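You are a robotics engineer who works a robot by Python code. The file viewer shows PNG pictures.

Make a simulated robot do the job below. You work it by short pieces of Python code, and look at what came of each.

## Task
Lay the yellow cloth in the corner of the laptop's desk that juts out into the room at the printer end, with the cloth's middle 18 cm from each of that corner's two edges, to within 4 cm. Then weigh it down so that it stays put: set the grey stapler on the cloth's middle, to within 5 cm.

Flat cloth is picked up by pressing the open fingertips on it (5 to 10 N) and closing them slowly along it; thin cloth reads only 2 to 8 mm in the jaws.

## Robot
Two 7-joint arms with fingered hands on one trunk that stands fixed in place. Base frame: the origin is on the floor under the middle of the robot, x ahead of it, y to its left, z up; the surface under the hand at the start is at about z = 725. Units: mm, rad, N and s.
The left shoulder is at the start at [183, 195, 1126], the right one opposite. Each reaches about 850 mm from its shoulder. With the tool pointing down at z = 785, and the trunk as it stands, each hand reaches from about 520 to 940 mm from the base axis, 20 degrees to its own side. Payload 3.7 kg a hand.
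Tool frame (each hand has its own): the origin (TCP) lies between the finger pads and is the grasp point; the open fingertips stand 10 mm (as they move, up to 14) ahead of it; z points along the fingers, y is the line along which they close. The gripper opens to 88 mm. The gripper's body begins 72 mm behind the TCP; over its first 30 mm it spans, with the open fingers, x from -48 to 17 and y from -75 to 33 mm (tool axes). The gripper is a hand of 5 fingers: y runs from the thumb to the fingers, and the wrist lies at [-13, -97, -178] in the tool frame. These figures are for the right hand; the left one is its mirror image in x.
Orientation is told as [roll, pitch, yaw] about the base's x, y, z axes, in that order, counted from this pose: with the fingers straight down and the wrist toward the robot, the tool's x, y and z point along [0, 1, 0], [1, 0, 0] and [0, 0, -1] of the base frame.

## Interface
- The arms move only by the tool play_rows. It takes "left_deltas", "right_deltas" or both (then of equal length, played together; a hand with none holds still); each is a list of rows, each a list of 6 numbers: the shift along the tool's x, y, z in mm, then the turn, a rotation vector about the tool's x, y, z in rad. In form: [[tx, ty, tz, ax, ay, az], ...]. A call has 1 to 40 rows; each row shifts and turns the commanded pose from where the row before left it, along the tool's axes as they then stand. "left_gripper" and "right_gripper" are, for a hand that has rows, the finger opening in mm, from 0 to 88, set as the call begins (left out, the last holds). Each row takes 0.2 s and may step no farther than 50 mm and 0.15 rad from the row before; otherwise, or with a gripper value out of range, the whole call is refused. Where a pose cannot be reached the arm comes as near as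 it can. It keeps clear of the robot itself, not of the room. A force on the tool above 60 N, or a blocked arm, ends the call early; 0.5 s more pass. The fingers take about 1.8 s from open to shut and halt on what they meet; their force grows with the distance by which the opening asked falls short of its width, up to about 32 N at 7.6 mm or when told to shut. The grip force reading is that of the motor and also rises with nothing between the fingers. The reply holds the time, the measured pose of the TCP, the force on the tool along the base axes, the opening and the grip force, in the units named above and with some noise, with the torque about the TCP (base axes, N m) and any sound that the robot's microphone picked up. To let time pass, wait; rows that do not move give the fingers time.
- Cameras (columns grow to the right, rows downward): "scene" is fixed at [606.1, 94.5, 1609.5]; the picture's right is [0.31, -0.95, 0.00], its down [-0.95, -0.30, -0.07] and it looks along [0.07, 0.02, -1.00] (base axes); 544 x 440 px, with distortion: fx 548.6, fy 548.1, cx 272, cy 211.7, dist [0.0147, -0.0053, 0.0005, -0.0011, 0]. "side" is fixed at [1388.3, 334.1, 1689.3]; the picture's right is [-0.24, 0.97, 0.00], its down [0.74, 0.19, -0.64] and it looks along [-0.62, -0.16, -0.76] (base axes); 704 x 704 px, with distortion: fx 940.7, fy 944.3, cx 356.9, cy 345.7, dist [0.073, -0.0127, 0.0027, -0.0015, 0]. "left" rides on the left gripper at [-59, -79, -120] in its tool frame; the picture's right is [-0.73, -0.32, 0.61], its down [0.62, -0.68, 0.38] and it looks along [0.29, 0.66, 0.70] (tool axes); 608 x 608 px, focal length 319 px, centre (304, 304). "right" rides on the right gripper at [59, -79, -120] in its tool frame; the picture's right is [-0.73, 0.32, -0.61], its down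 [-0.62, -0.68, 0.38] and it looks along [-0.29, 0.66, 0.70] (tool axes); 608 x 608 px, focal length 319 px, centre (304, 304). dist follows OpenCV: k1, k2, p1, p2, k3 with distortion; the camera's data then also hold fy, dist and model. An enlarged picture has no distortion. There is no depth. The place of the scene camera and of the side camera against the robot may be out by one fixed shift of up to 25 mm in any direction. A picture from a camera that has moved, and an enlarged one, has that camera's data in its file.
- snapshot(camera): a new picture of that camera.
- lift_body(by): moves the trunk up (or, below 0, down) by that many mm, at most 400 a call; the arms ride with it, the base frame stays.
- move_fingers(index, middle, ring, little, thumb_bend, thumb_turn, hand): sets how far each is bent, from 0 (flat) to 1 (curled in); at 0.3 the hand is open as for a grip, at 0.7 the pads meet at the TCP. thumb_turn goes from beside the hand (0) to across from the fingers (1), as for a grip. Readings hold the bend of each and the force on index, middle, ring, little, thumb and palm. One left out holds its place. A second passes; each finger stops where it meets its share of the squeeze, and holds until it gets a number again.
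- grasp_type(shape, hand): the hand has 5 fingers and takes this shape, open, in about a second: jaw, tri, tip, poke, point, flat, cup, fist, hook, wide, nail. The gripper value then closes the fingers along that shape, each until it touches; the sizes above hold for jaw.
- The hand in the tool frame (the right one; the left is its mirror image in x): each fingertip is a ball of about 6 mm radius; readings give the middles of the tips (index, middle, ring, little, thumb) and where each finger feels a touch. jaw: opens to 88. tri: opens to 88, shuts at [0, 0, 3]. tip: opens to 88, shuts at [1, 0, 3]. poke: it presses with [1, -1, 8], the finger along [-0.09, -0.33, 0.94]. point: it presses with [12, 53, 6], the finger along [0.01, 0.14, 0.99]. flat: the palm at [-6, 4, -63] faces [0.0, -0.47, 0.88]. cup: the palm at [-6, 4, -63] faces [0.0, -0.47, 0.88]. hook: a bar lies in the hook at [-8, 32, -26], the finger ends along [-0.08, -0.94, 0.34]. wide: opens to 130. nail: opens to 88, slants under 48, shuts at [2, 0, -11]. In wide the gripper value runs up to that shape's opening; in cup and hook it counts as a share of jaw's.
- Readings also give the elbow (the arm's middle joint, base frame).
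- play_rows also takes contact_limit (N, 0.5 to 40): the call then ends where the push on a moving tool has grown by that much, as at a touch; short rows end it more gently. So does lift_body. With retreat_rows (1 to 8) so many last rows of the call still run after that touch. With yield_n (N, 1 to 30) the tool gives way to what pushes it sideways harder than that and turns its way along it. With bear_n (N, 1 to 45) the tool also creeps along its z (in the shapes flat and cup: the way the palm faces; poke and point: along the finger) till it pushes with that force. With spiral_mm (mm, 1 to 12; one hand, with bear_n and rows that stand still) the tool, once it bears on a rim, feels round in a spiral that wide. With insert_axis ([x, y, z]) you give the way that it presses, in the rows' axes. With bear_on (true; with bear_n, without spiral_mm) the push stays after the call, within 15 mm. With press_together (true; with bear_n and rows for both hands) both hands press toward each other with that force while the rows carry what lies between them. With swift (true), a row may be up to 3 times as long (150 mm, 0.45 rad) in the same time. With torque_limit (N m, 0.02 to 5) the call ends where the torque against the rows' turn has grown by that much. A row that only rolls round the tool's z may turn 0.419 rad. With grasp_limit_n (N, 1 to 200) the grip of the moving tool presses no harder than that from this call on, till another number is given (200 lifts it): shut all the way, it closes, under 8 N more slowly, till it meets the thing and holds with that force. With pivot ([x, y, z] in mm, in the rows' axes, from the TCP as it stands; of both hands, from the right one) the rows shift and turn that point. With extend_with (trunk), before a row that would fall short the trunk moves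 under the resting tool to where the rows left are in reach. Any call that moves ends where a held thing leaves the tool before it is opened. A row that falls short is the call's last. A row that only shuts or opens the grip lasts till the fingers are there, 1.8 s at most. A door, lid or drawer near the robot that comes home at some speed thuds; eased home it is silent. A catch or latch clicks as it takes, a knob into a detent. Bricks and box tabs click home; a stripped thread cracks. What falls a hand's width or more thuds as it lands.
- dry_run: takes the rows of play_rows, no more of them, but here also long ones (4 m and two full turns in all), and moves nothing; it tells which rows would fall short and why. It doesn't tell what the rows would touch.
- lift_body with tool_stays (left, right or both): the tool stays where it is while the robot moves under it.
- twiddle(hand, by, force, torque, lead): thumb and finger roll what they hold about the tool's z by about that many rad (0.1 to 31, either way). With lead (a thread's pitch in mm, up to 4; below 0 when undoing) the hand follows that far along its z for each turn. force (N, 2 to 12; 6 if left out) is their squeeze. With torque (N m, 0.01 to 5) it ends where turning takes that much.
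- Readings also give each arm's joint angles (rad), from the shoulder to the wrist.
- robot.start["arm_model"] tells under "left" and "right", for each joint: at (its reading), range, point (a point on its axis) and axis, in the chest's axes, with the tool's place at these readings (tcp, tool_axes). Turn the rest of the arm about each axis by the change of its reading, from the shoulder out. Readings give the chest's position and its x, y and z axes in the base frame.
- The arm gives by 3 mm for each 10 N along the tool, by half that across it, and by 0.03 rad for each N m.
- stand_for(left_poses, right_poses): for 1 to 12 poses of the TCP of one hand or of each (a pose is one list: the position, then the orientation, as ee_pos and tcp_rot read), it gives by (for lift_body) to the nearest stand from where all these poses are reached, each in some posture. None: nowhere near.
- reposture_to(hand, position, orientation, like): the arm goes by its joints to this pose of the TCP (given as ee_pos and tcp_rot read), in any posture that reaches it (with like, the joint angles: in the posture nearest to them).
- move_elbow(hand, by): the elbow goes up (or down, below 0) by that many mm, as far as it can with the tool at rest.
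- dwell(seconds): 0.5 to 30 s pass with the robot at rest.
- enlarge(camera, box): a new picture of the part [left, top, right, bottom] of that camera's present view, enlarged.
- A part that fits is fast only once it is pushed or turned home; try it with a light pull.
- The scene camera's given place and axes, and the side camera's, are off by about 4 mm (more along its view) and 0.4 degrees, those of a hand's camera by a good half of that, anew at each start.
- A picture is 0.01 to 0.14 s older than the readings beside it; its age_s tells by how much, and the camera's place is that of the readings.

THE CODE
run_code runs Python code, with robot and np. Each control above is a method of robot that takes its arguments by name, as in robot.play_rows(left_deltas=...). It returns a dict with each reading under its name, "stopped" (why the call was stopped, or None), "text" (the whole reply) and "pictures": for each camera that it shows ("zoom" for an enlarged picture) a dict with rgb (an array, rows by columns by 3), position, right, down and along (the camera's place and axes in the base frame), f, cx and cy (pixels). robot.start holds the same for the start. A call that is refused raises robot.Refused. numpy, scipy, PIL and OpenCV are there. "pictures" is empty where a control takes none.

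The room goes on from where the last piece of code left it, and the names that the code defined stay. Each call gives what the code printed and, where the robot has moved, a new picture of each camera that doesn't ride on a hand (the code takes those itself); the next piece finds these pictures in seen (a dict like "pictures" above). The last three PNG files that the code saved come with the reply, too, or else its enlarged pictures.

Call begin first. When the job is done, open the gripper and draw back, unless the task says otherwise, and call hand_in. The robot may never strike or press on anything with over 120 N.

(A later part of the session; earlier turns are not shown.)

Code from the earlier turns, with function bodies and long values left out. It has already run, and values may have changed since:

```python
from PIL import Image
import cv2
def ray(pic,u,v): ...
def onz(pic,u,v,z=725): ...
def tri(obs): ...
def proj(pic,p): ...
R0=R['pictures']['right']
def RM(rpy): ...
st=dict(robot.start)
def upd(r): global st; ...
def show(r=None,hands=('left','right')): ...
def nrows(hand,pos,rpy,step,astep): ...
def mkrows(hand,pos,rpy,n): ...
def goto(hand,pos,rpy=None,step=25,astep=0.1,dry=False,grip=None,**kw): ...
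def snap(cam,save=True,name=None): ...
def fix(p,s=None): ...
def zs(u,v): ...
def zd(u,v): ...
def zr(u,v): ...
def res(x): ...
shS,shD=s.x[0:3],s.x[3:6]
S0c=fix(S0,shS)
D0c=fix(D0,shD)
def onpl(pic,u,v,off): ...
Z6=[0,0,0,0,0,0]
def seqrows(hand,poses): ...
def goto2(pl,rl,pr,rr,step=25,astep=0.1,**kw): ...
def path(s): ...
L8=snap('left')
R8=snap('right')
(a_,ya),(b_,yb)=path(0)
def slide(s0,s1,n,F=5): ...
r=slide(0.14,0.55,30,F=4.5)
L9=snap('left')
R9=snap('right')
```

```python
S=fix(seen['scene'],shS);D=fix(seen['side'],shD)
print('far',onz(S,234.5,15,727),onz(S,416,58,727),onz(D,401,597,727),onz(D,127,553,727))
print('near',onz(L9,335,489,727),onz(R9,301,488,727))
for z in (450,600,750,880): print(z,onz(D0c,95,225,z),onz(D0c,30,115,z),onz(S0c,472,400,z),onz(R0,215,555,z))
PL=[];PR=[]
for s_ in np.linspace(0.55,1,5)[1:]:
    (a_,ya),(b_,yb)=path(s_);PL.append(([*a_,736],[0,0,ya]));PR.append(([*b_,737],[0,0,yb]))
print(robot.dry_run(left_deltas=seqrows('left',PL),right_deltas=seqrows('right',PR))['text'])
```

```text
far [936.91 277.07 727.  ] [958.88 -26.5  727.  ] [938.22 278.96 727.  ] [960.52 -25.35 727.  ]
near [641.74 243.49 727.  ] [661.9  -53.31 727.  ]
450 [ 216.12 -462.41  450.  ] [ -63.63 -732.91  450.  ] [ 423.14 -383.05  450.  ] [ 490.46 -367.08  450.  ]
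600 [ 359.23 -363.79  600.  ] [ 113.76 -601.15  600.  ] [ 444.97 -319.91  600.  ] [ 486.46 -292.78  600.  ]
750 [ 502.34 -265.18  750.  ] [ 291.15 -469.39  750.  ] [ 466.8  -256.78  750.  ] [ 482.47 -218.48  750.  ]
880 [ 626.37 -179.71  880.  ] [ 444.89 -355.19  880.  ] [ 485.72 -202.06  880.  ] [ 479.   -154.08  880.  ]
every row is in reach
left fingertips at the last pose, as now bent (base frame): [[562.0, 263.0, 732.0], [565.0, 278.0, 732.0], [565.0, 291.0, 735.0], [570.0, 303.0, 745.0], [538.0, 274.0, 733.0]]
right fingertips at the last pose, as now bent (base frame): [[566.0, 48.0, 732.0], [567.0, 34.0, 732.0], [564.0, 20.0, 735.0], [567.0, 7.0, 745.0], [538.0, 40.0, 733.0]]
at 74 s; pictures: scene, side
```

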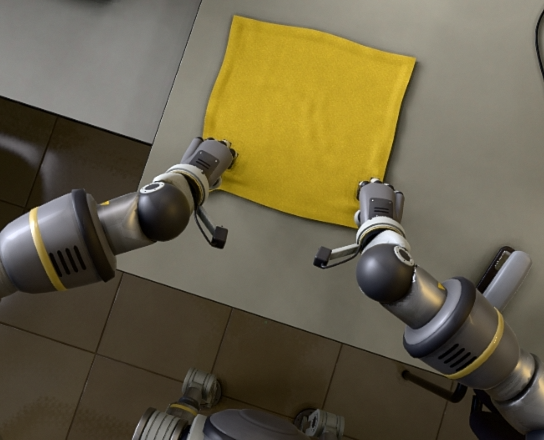

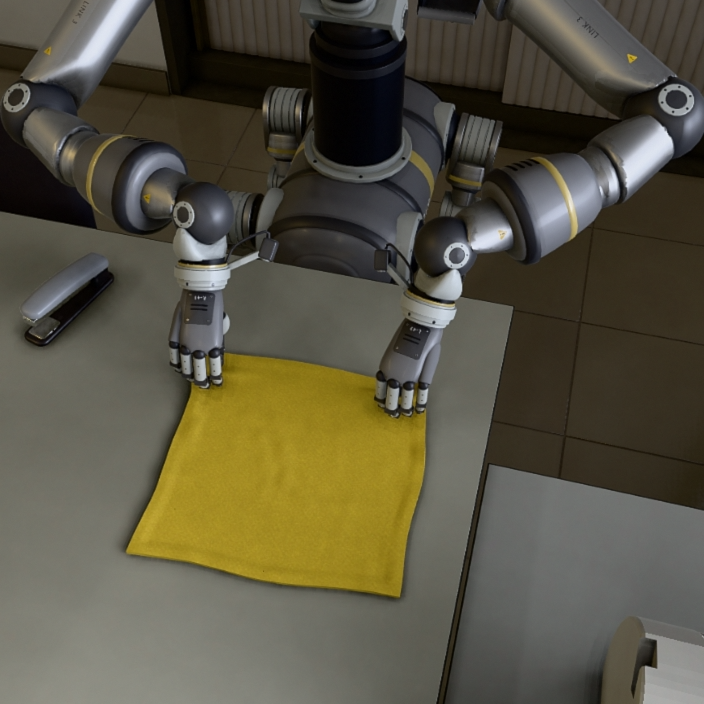

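```python
path0=path
def path(s):
    (a,ya),(b,yb)=path0(s);k=max(0,(s-0.55)/0.45);d=np.array([5.,-3.])*k
    return (a+d,ya),(b+d,yb)
r=slide(0.55,1.0,32,F=4.5)
L9=snap('left');R9=snap('right')
```

```text
stopped: None t 81.2
left pos [555.9, 268.0, 737.9] rot [-0.001, 0.005, -0.269] F [0.8, -1.2, 5.6] open 15.0 grip 1.0 ff [0.1, 0.0, 0.0, 0.1, 0.0, 0.0]
right pos [557.4, 37.9, 737.4] rot [-0.001, 0.004, 0.098] F [-0.1, 1.8, 2.5] open 17.2 grip 0.2 ff [0.0, 0.1, 0.0, 0.0, 0.0, 0.0]
[280.5, 519.3, 1028.6] [447.7, -286.4, 856.0]
at 81 s; pictures: scene, side, left.png, right.png
```

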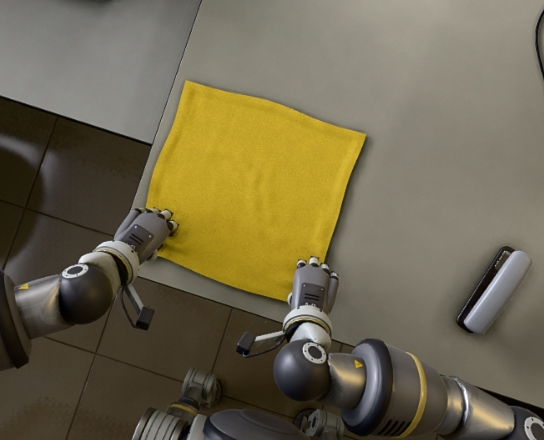

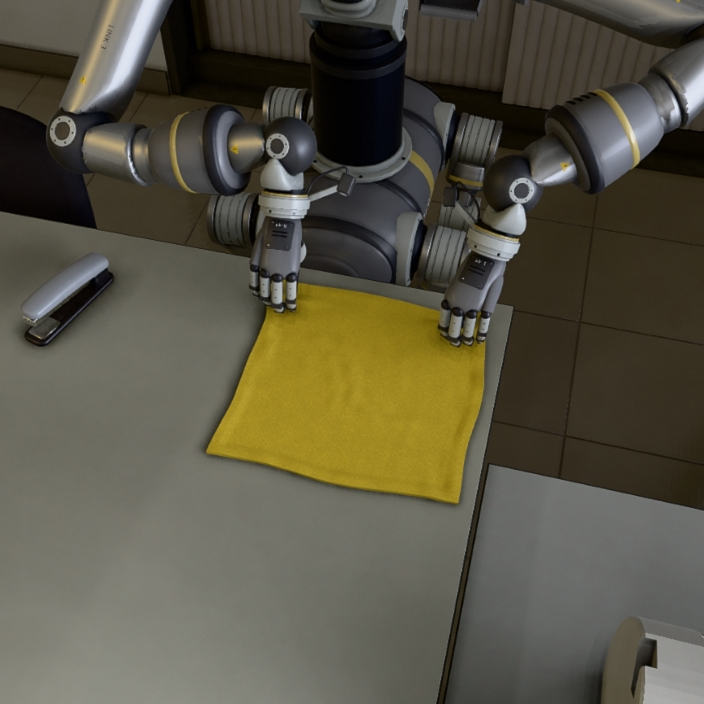

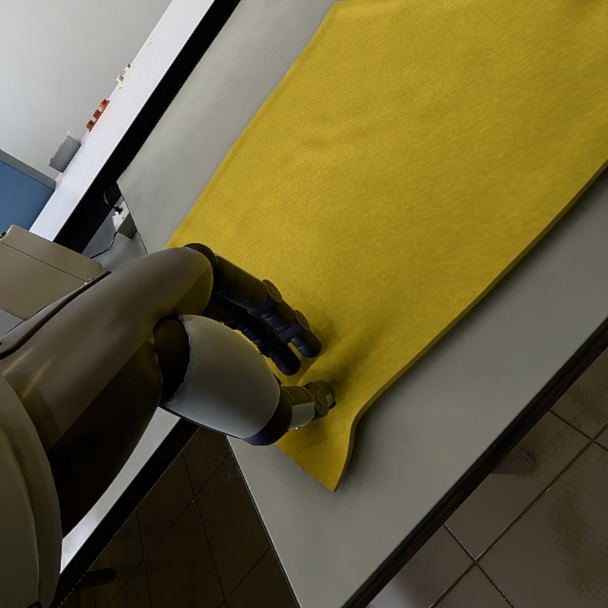

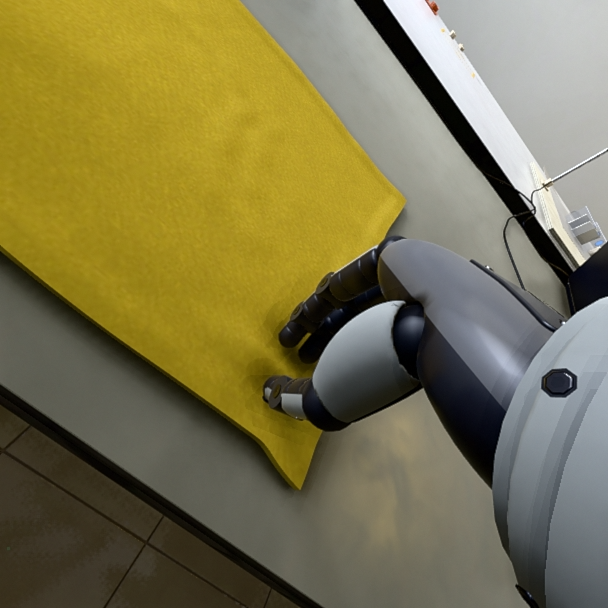

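```python
r=upd(robot.play_rows(left_deltas=[Z6]*6,right_deltas=[Z6]*6,bear_n=1.5,left_gripper=29,right_gripper=29));show(r)
r=upd(robot.play_rows(left_deltas=[[0,0,-3,0,0,0]]*6,right_deltas=[[0,0,-3,0,0,0]]*6));show(r)
r=upd(robot.play_rows(left_deltas=[[0,0,-15,0,0,0]]*7,right_deltas=[[0,0,-15,0,0,0]]*7));show(r);print(st['left_elbow'],st['right_elbow'])
L10=snap('left');R10=snap('right')
```

```text
stopped: None t 83.5
left pos [556.8, 267.8, 738.6] rot [-0.001, 0.005, -0.269] F [-0.6, -0.4, 2.6] open 29.6 grip 0.0 ff [0.0, 0.0, 0.0, 0.0, 0.0, 0.0]
right pos [557.6, 38.2, 738.1] rot [-0.003, 0.007, 0.098] F [-0.8, 1.1, 2.1] open 30.1 grip 0.1 ff [0.1, 0.0, 0.1, 0.0, 0.0, 0.0]
stopped: None t 85.1
left pos [555.5, 268.0, 756.1] rot [-0.003, 0.008, -0.267] F [0.6, -0.2, 0.7] open 27.9 grip 0.1 ff [0.0, 0.0, 0.0, 0.0, 0.1, 0.0]
right pos [558.7, 36.7, 754.7] rot [-0.003, 0.008, 0.098] F [-0.3, 0.5, -0.1] open 29.0 grip 0.0 ff [0.1, 0.1, 0.1, 0.0, 0.0, 0.1]
stopped: None t 86.9
left pos [558.0, 269.0, 861.2] rot [-0.003, 0.008, -0.269] F [0.3, 0.9, -0.1] open 27.9 grip 0.0 ff [0.1, 0.0, 0.0, 0.0, 0.0, 0.1]
right pos [559.1, 38.6, 859.5] rot [-0.003, 0.008, 0.096] F [0.4, 0.0, -0.1] open 29.0 grip 0.0 ff [0.0, 0.0, 0.1, 0.0, 0.0, 0.1]
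[254.7, 526.3, 1074.1] [502.4, -264.1, 915.9]
at 87 s; pictures: scene, side, left.png, right.png
```

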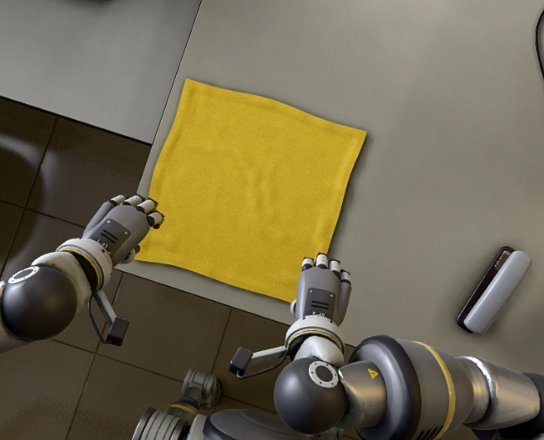

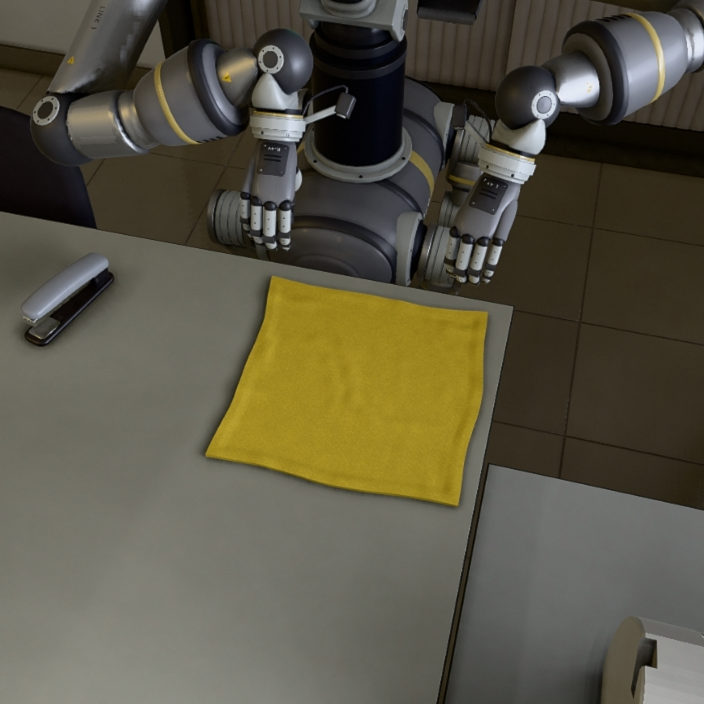

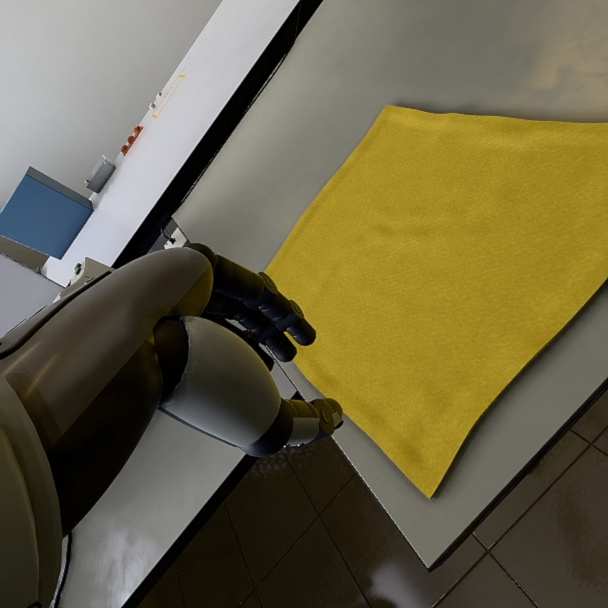

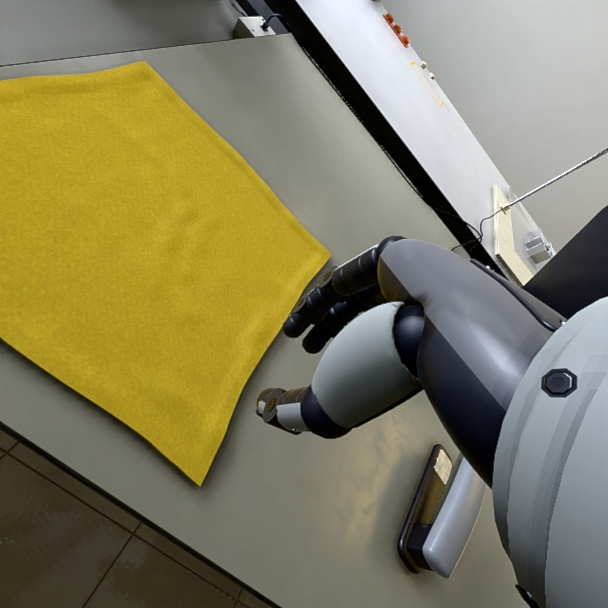

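```python
goto2([560,400,940],[0,0,-0.1],[600,-100,900],[0,0,0.6],step=20,left_gripper=88,right_gripper=76)
print(st['left_elbow'],st['right_elbow'])
goto('right',[629,-243,870],[0,0,1.31],step=20);print(st['right_elbow'])
def clothc(pic,z=726):
    im=pic['rgb'].astype(int);m=((im[...,0]-im[...,2]>60)&(im[...,1]-im[...,2]>45)).astype(np.uint8)
    cs,_=cv2.findContours(m,cv2.RETR_EXTERNAL,cv2.CHAIN_APPROX_NONE);c=max(cs,key=cv2.contourArea)[:,0,:]
    P=np.array([onz(pic,u,v,z)[:2] for u,v in c],np.float32);M=cv2.moments(P)
    return np.array([M['m10']/M['m00'],M['m01']/M['m00']]),M['m00']**.5,P.min(0),P.max(0)
S=fix(snap('scene',False),shS);D=fix(snap('side',False),shD)
for pic,cn,e1,e2 in ((S,(111.5,267),(544,407),(201,0)),(D,(513,306.5),(0,211),(437,704))):
    c,a,lo,hi=clothc(pic);k=onz(pic,*cn,723)[:2];u1=onz(pic,*e1,723)[:2]-k;u2=onz(pic,*e2,723)[:2]-k
    u1/=np.linalg.norm(u1);u2/=np.linalg.norm(u2);q=c-k
    print('middle',c,'side',a,lo,hi,'corner',k,'dist to edges',abs(u1[0]*q[1]-u1[1]*q[0]),abs(u2[0]*q[1]-u2[1]*q[0]))
R11=snap('right')
```

```text
stopped: None t 89.1
left pos [558.8, 398.4, 939.1] rot [-0.002, -0.003, -0.105] F [0.8, 0.2, -1.2] open 83.0 grip 0.0 ff [0.0, 0.0, 0.0, 0.0, 0.1, 0.0]
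right pos [599.7, -98.3, 900.9] rot [-0.001, 0.001, 0.599] F [-0.2, 0.0, -0.2] open 76.6 grip 0.1 ff [0.1, 0.1, 0.0, 0.1, 0.0, 0.0]
[172.6, 525.5, 1114.3] [425.9, -443.3, 994.1]
stopped: None t 91.2
right pos [629.5, -242.9, 869.6] rot [-0.002, -0.005, 1.314] F [0.4, -0.1, 0.4] open 76.6 grip 0.0 ff [0.0, 0.0, 0.0, 0.1, 0.0, 0.1]
[350.6, -495.0, 1016.2]
middle [668.16 165.99] side 300.74162644937263 [509.99   2.35] [823.49 322.7 ] corner [486.4  336.28] dist to edges 181.56649407460594 171.01432231510472
middle [667.64 163.71] side 301.82690418422357 [508.21   0.65] [823.73 320.28] corner [487.23 336.94] dist to edges 181.30016246257395 173.3022768312728
at 91 s; pictures: scene, side, right.png
```

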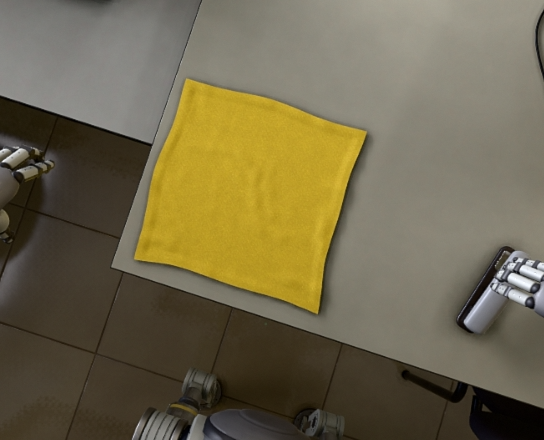

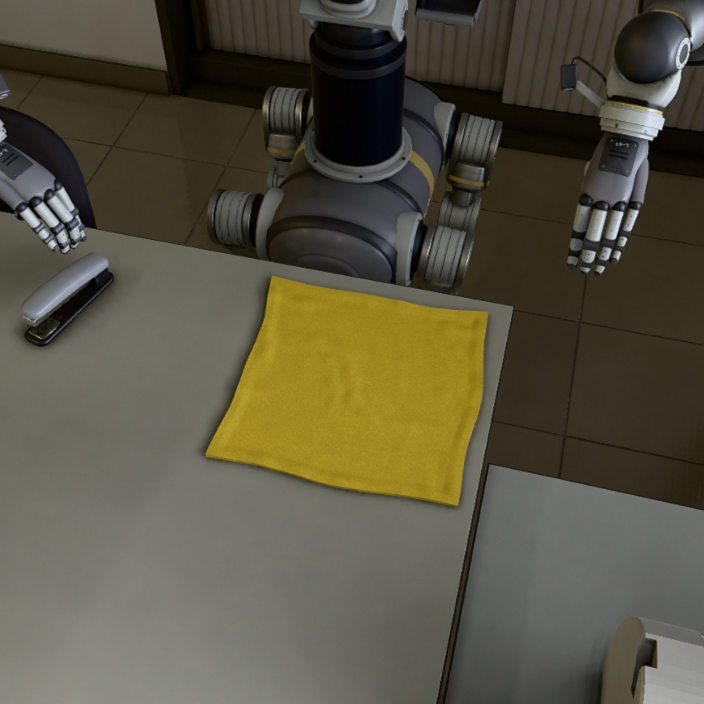

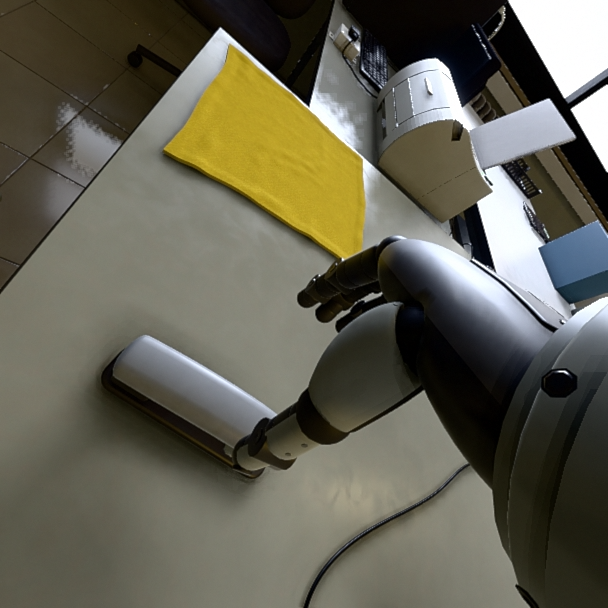

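```python
goto('right',[629.5,-242,800],[0,0,1.33],step=12,contact_limit=5)
goto('right',[629.5,-242,762],[0,0,1.33],step=8,contact_limit=5)
R12=snap('right')
print(robot.dry_run(right_deltas=seqrows('right',[([629.5,-242,820],[0,0,1.33]),([667,166,820],[0,0,1.2]),([667,166,760],[0,0,1.2])]))['text'])
```

```text
stopped: None t 94.5
right pos [627.6, -243.6, 799.9] rot [0.004, 0.003, 1.33] F [1.3, -0.8, 0.2] open 76.6 grip 0.0 ff [0.0, 0.0, 0.1, 0.1, 0.0, 0.1]
stopped: None t 96.4
right pos [631.4, -241.8, 760.9] rot [-0.004, -0.003, 1.328] F [-1.1, -0.1, 0.1] open 76.6 grip 0.0 ff [0.1, 0.0, 0.1, 0.1, 0.1, 0.0]
every row is in reach
right fingertips at the last pose, as now bent (base frame): [[678.0, 208.0, 755.0], [691.0, 203.0, 756.0], [704.0, 198.0, 758.0], [716.0, 194.0, 773.0], [652.0, 124.0, 757.0]]
at 96 s; pictures: scene, side, right.png
```

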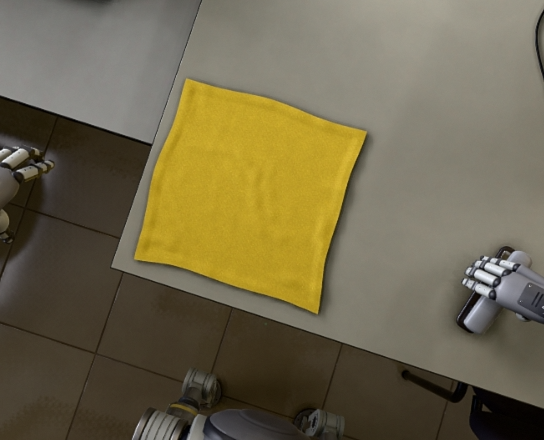

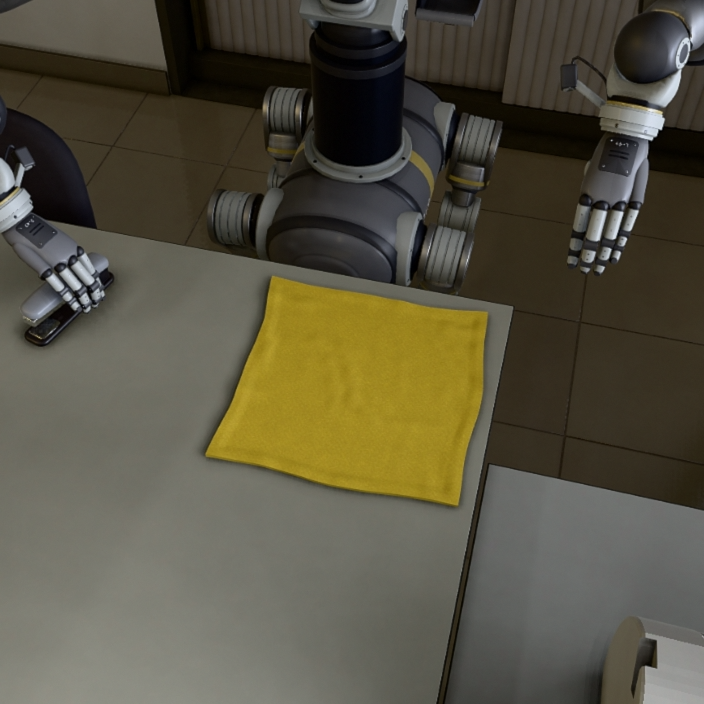

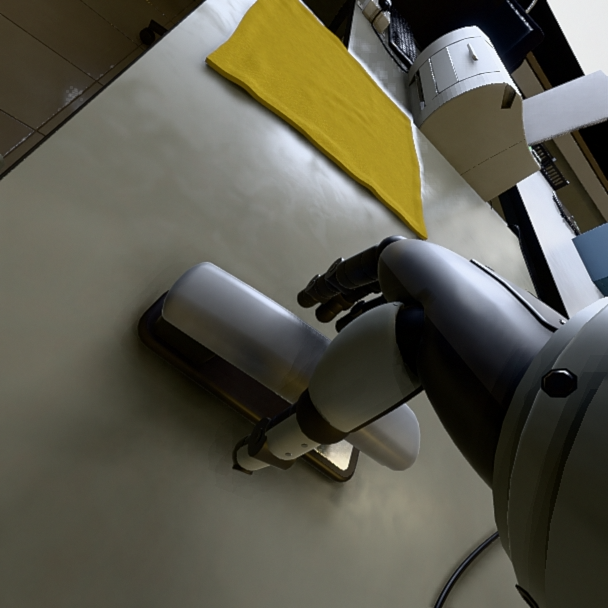

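```python
r=upd(robot.play_rows(right_deltas=[Z6]*10,right_gripper=0,grasp_limit_n=18));show(r,('right',));zg=st['right_ee_pos'][2]
r=upd(robot.play_rows(right_deltas=[[0,0,-3,0,0,0]]*5+[[0,0,-6,0,0,0]]*4+[Z6]*3));show(r,('right',));print(r.get('right_mean force'),r['right_moment'])
R13=snap('right')
```

```text
stopped: None t 100.6
right pos [629.5, -242.1, 761.2] rot [-0.004, -0.003, 1.328] F [-0.7, -0.9, 0.3] open 17.5 grip 17.9 ff [10.7, 5.1, 2.2, 2.3, 18.5, 0.0]
stopped: None t 103.1
right pos [630.2, -241.7, 798.1] rot [-0.004, -0.003, 1.328] F [-0.6, 0.1, -2.0] open 17.1 grip 17.3 ff [10.2, 6.0, 3.5, 2.3, 19.6, 0.0]
[-0.13, 0.21, -2.31] [-0.01, 0.03, -0.02]
at 103 s; pictures: scene, side, right.png
```

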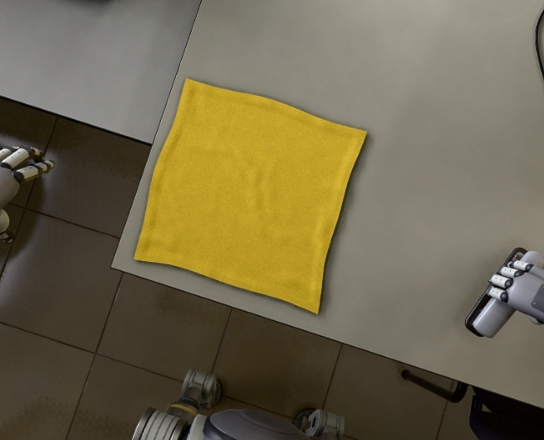

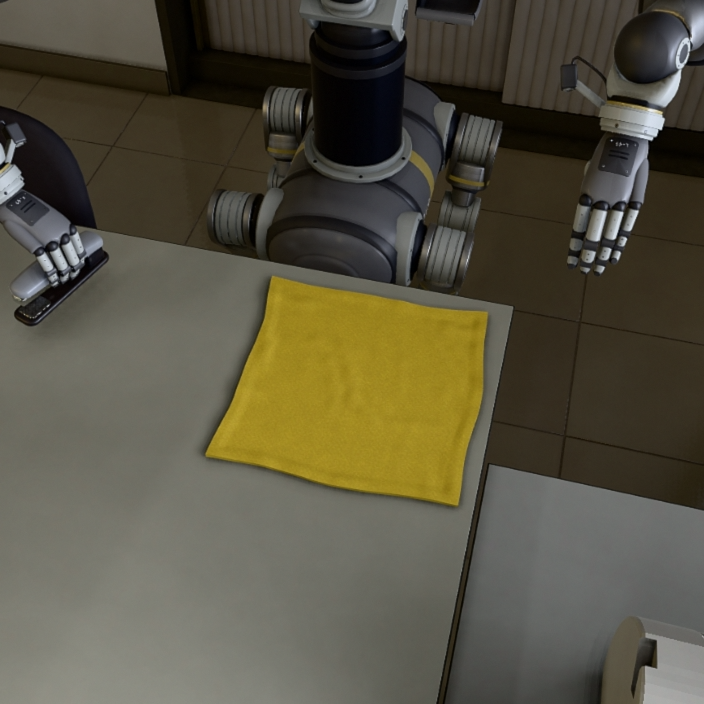

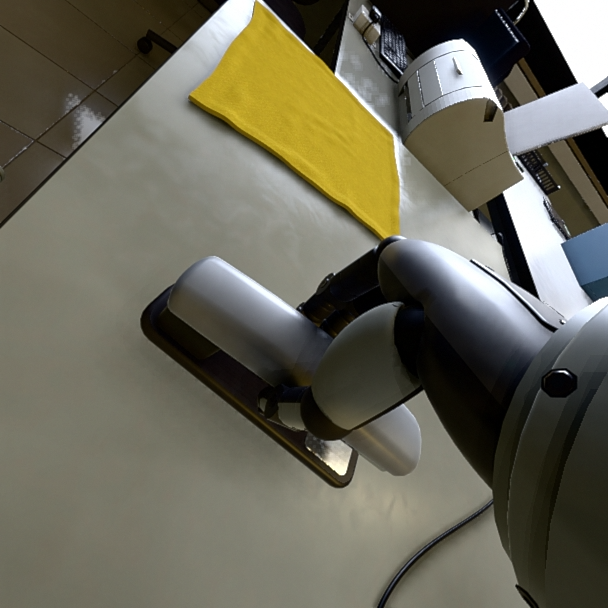

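```python
goto('right',[664,166,800],[0,0,1.3],step=14)
print(st['right_elbow'])
R14=snap('right')
```

```text
stopped: None t 109.6
right pos [665.7, 165.2, 800.1] rot [-0.002, 0.002, 1.303] F [0.3, -0.6, -1.7] open 17.6 grip 17.6 ff [9.1, 5.8, 2.3, 2.3, 17.2, 0.0]
[524.7, -209.7, 945.2]
at 110 s; pictures: scene, side, right.png
```

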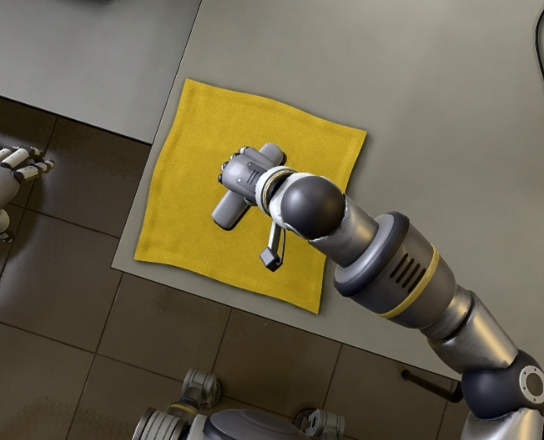

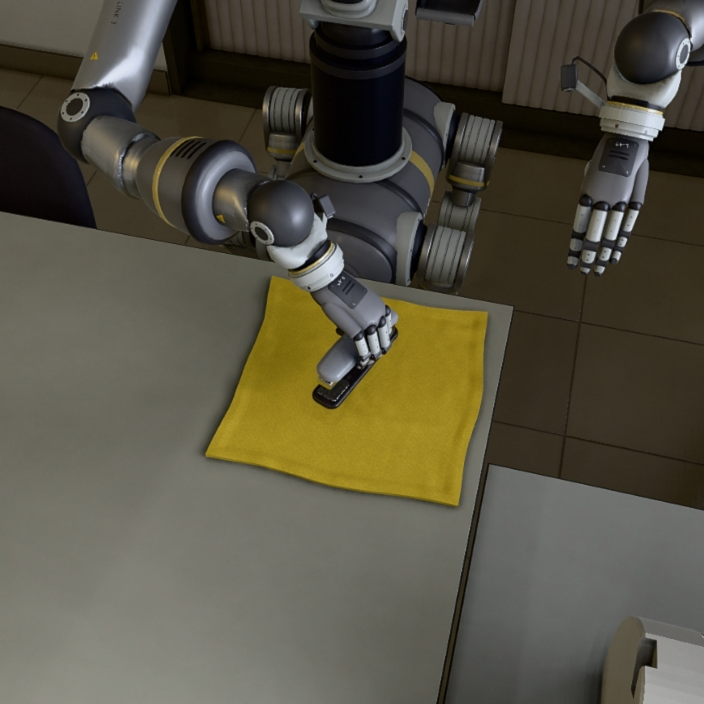

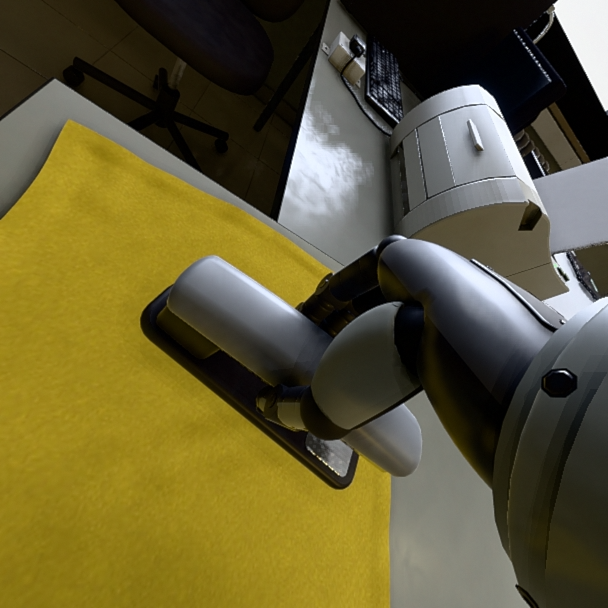

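```python
goto('right',[664.5,166,775],[0,0,1.3],step=6)
r=goto('right',[664.5,166,756],[0,0,1.3],step=1.2,contact_limit=3)
for i in range(4):
    r=upd(robot.dwell(seconds=0.6));fz=r['right_mean force'][2];print(st['right_ee_pos'],r['right_mean force'])
    if fz>-0.7: break
    upd(robot.play_rows(right_deltas=[[0,0,0.7,0,0,0]]))
```

```text
stopped: None t 111.0
right pos [663.5, 166.0, 776.1] rot [0.006, 0.005, 1.305] F [-0.3, 0.6, -2.9] open 17.6 grip 17.9 ff [9.1, 5.8, 2.4, 2.3, 17.2, 0.0]
stopped: stopped in row 13 (right hand): the force on the tool changed by as much as was asked; the commanded pose now lies on the row's line, as far along as the tool got t 114.0
right pos [663.5, 166.6, 762.9] rot [-0.005, 0.0, 1.294] F [-0.5, 1.2, -1.5] open 17.6 grip 18.1 ff [9.1, 5.8, 2.2, 2.3, 17.2, 0.1]
[663.5, 166.6, 762.9] [-0.19, 0.37, -0.01]
at 115 s; pictures: scene, side
```

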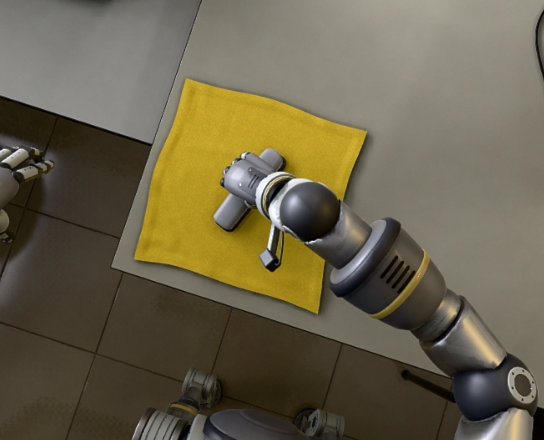

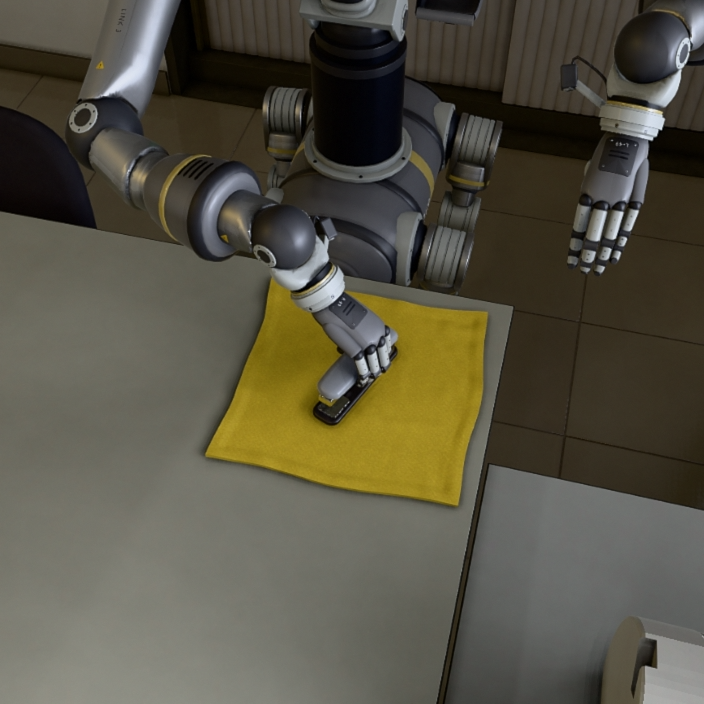

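```python
for g in (30,45,80):
    r=upd(robot.play_rows(right_deltas=[Z6]*3,right_gripper=g));show(r,('right',))
goto('right',[664,166,870],[0,0,1.295],step=12,contact_limit=4)
goto('right',[600,-170,950],[0,0,0.5],step=22,grip=88)
r=upd(robot.dwell(seconds=3))
S=fix(snap('scene',False),shS);D=fix(snap('side',False),shD)
for pic,cn,e1,e2 in ((S,(111.5,267),(544,407),(201,0)),(D,(513,306.5),(0,211),(437,704))):
    c,a,lo,hi=clothc(pic);k=onz(pic,*cn,723)[:2];u1=onz(pic,*e1,723)[:2]-k;u2=onz(pic,*e2,723)[:2]-k
    u1/=np.linalg.norm(u1);u2/=np.linalg.norm(u2);q=c-k
    print('middle',c,'side',a,'dist to edges',abs(u1[0]*q[1]-u1[1]*q[0]),abs(u2[0]*q[1]-u2[1]*q[0]))
im=S['rgb'].astype(int);m=np.zeros(im.shape[:2],bool);m[135:245,195:300]=True;m&=(im[...,0]-im[...,2]<15)
v,u=np.nonzero(m);print('stapler middle',onz(S,u.mean(),v.mean(),765),len(u))
z=robot.enlarge(camera='side',box=[190,230,530,570])['pictures']['zoom'];Image.fromarray(z['rgb']).save('z.png')
R15=snap('right');L15=snap('left')
```

```text
stopped: None t 116.5
right pos [663.5, 166.3, 762.8] rot [-0.003, 0.0, 1.294] F [0.2, -1.4, -0.3] open 29.6 grip 0.0 ff [0.0, 0.1, 0.0, 0.0, 0.5, 0.0]
stopped: None t 117.7
right pos [663.5, 166.4, 762.8] rot [-0.003, 0.0, 1.294] F [-1.1, 0.1, 0.2] open 43.9 grip 0.0 ff [0.0, 0.0, 0.1, 0.0, 0.1, 0.1]
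stopped: None t 119.1
right pos [663.5, 166.4, 762.9] rot [-0.003, 0.0, 1.294] F [-0.1, -0.2, -0.1] open 81.0 grip 0.0 ff [0.1, 0.0, 0.0, 0.0, 0.0, 0.0]
stopped: None t 123.9
right pos [664.5, 166.2, 869.5] rot [-0.002, 0.001, 1.294] F [0.4, -0.1, 0.0] open 81.0 grip 0.0 ff [0.0, 0.0, 0.0, 0.0, 0.0, 0.0]
stopped: None t 127.5
right pos [601.7, -170.2, 952.2] rot [0.009, -0.001, 0.504] F [-0.4, -0.2, -0.2] open 82.8 grip 0.1 ff [0.0, 0.0, 0.1, 0.0, 0.0, 0.0]
middle [668.28 166.  ] side 300.7350904900044 dist to edges 181.68770200211137 171.00388008293007
middle [667.79 163.72] side 301.83968065961324 dist to edges 181.45433474041 173.2845692136171
stapler middle [666.95 166.21 765.  ] 1767
at 130 s; pictures: scene, side, z.png, right.png, left.png
```

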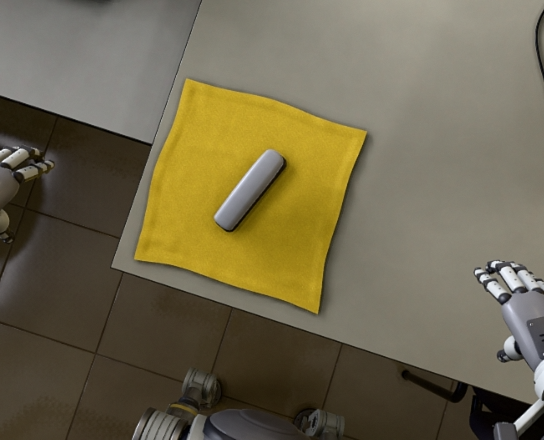

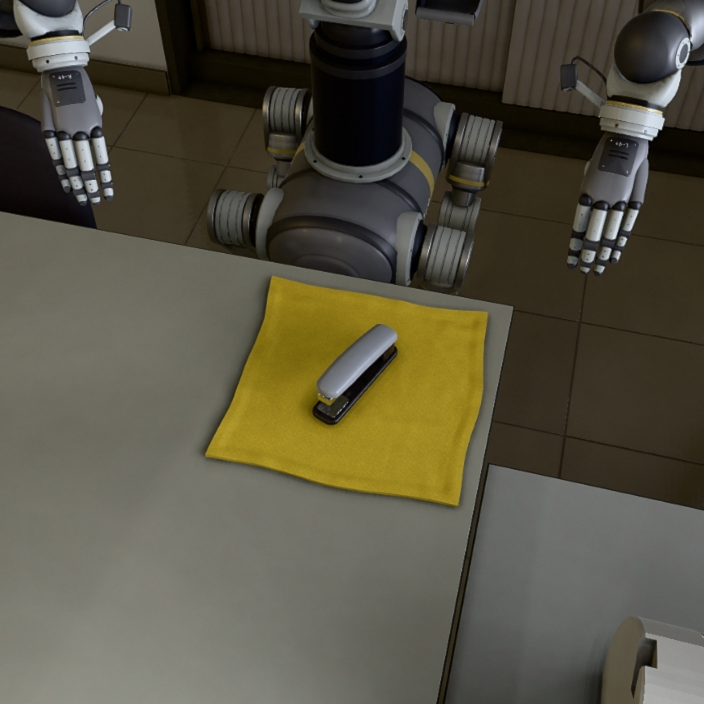

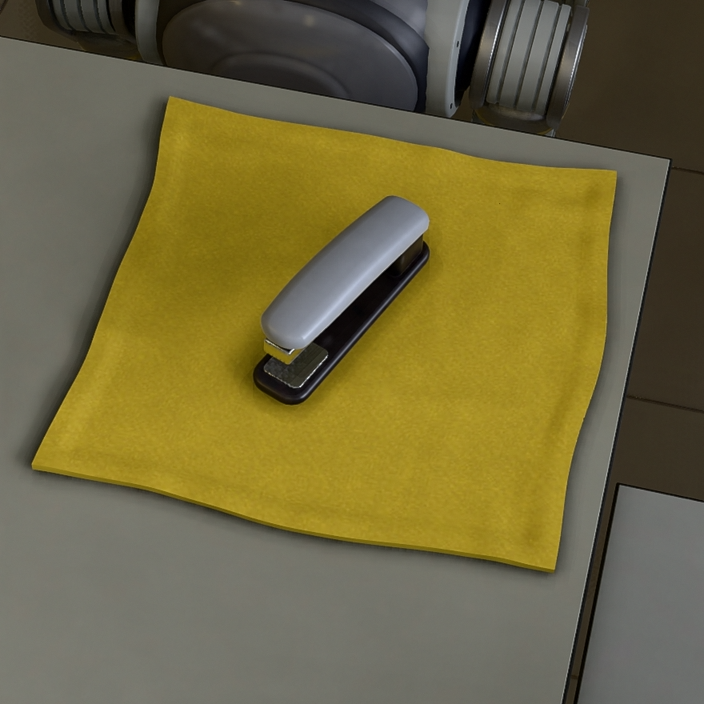

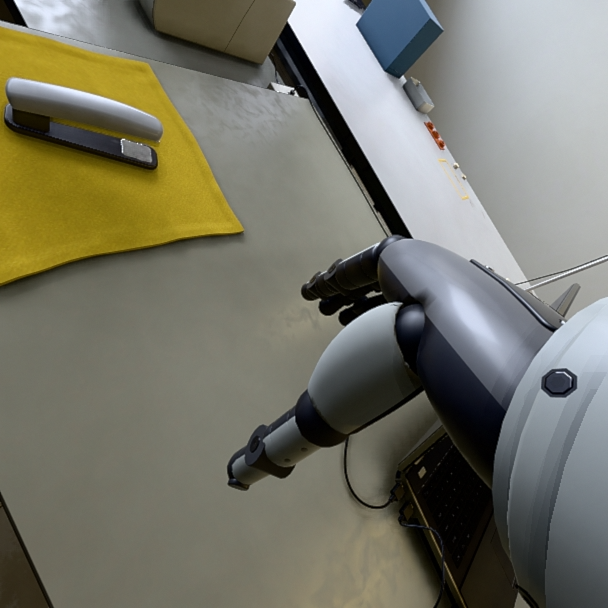

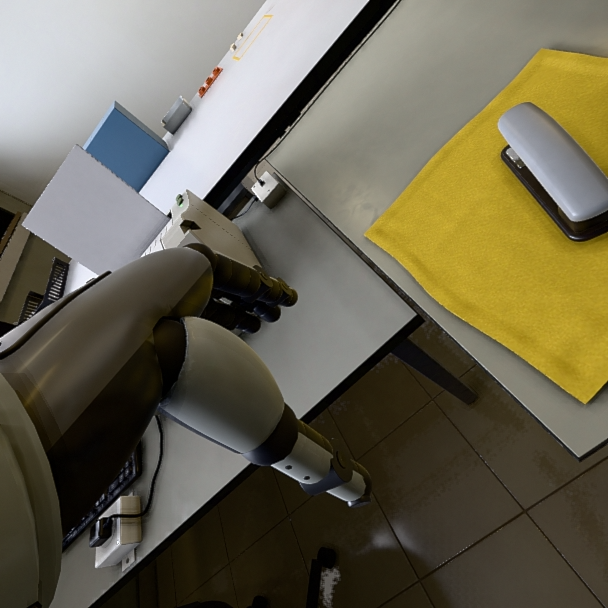

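Request:
hand_in()

```text
Handed in.
```

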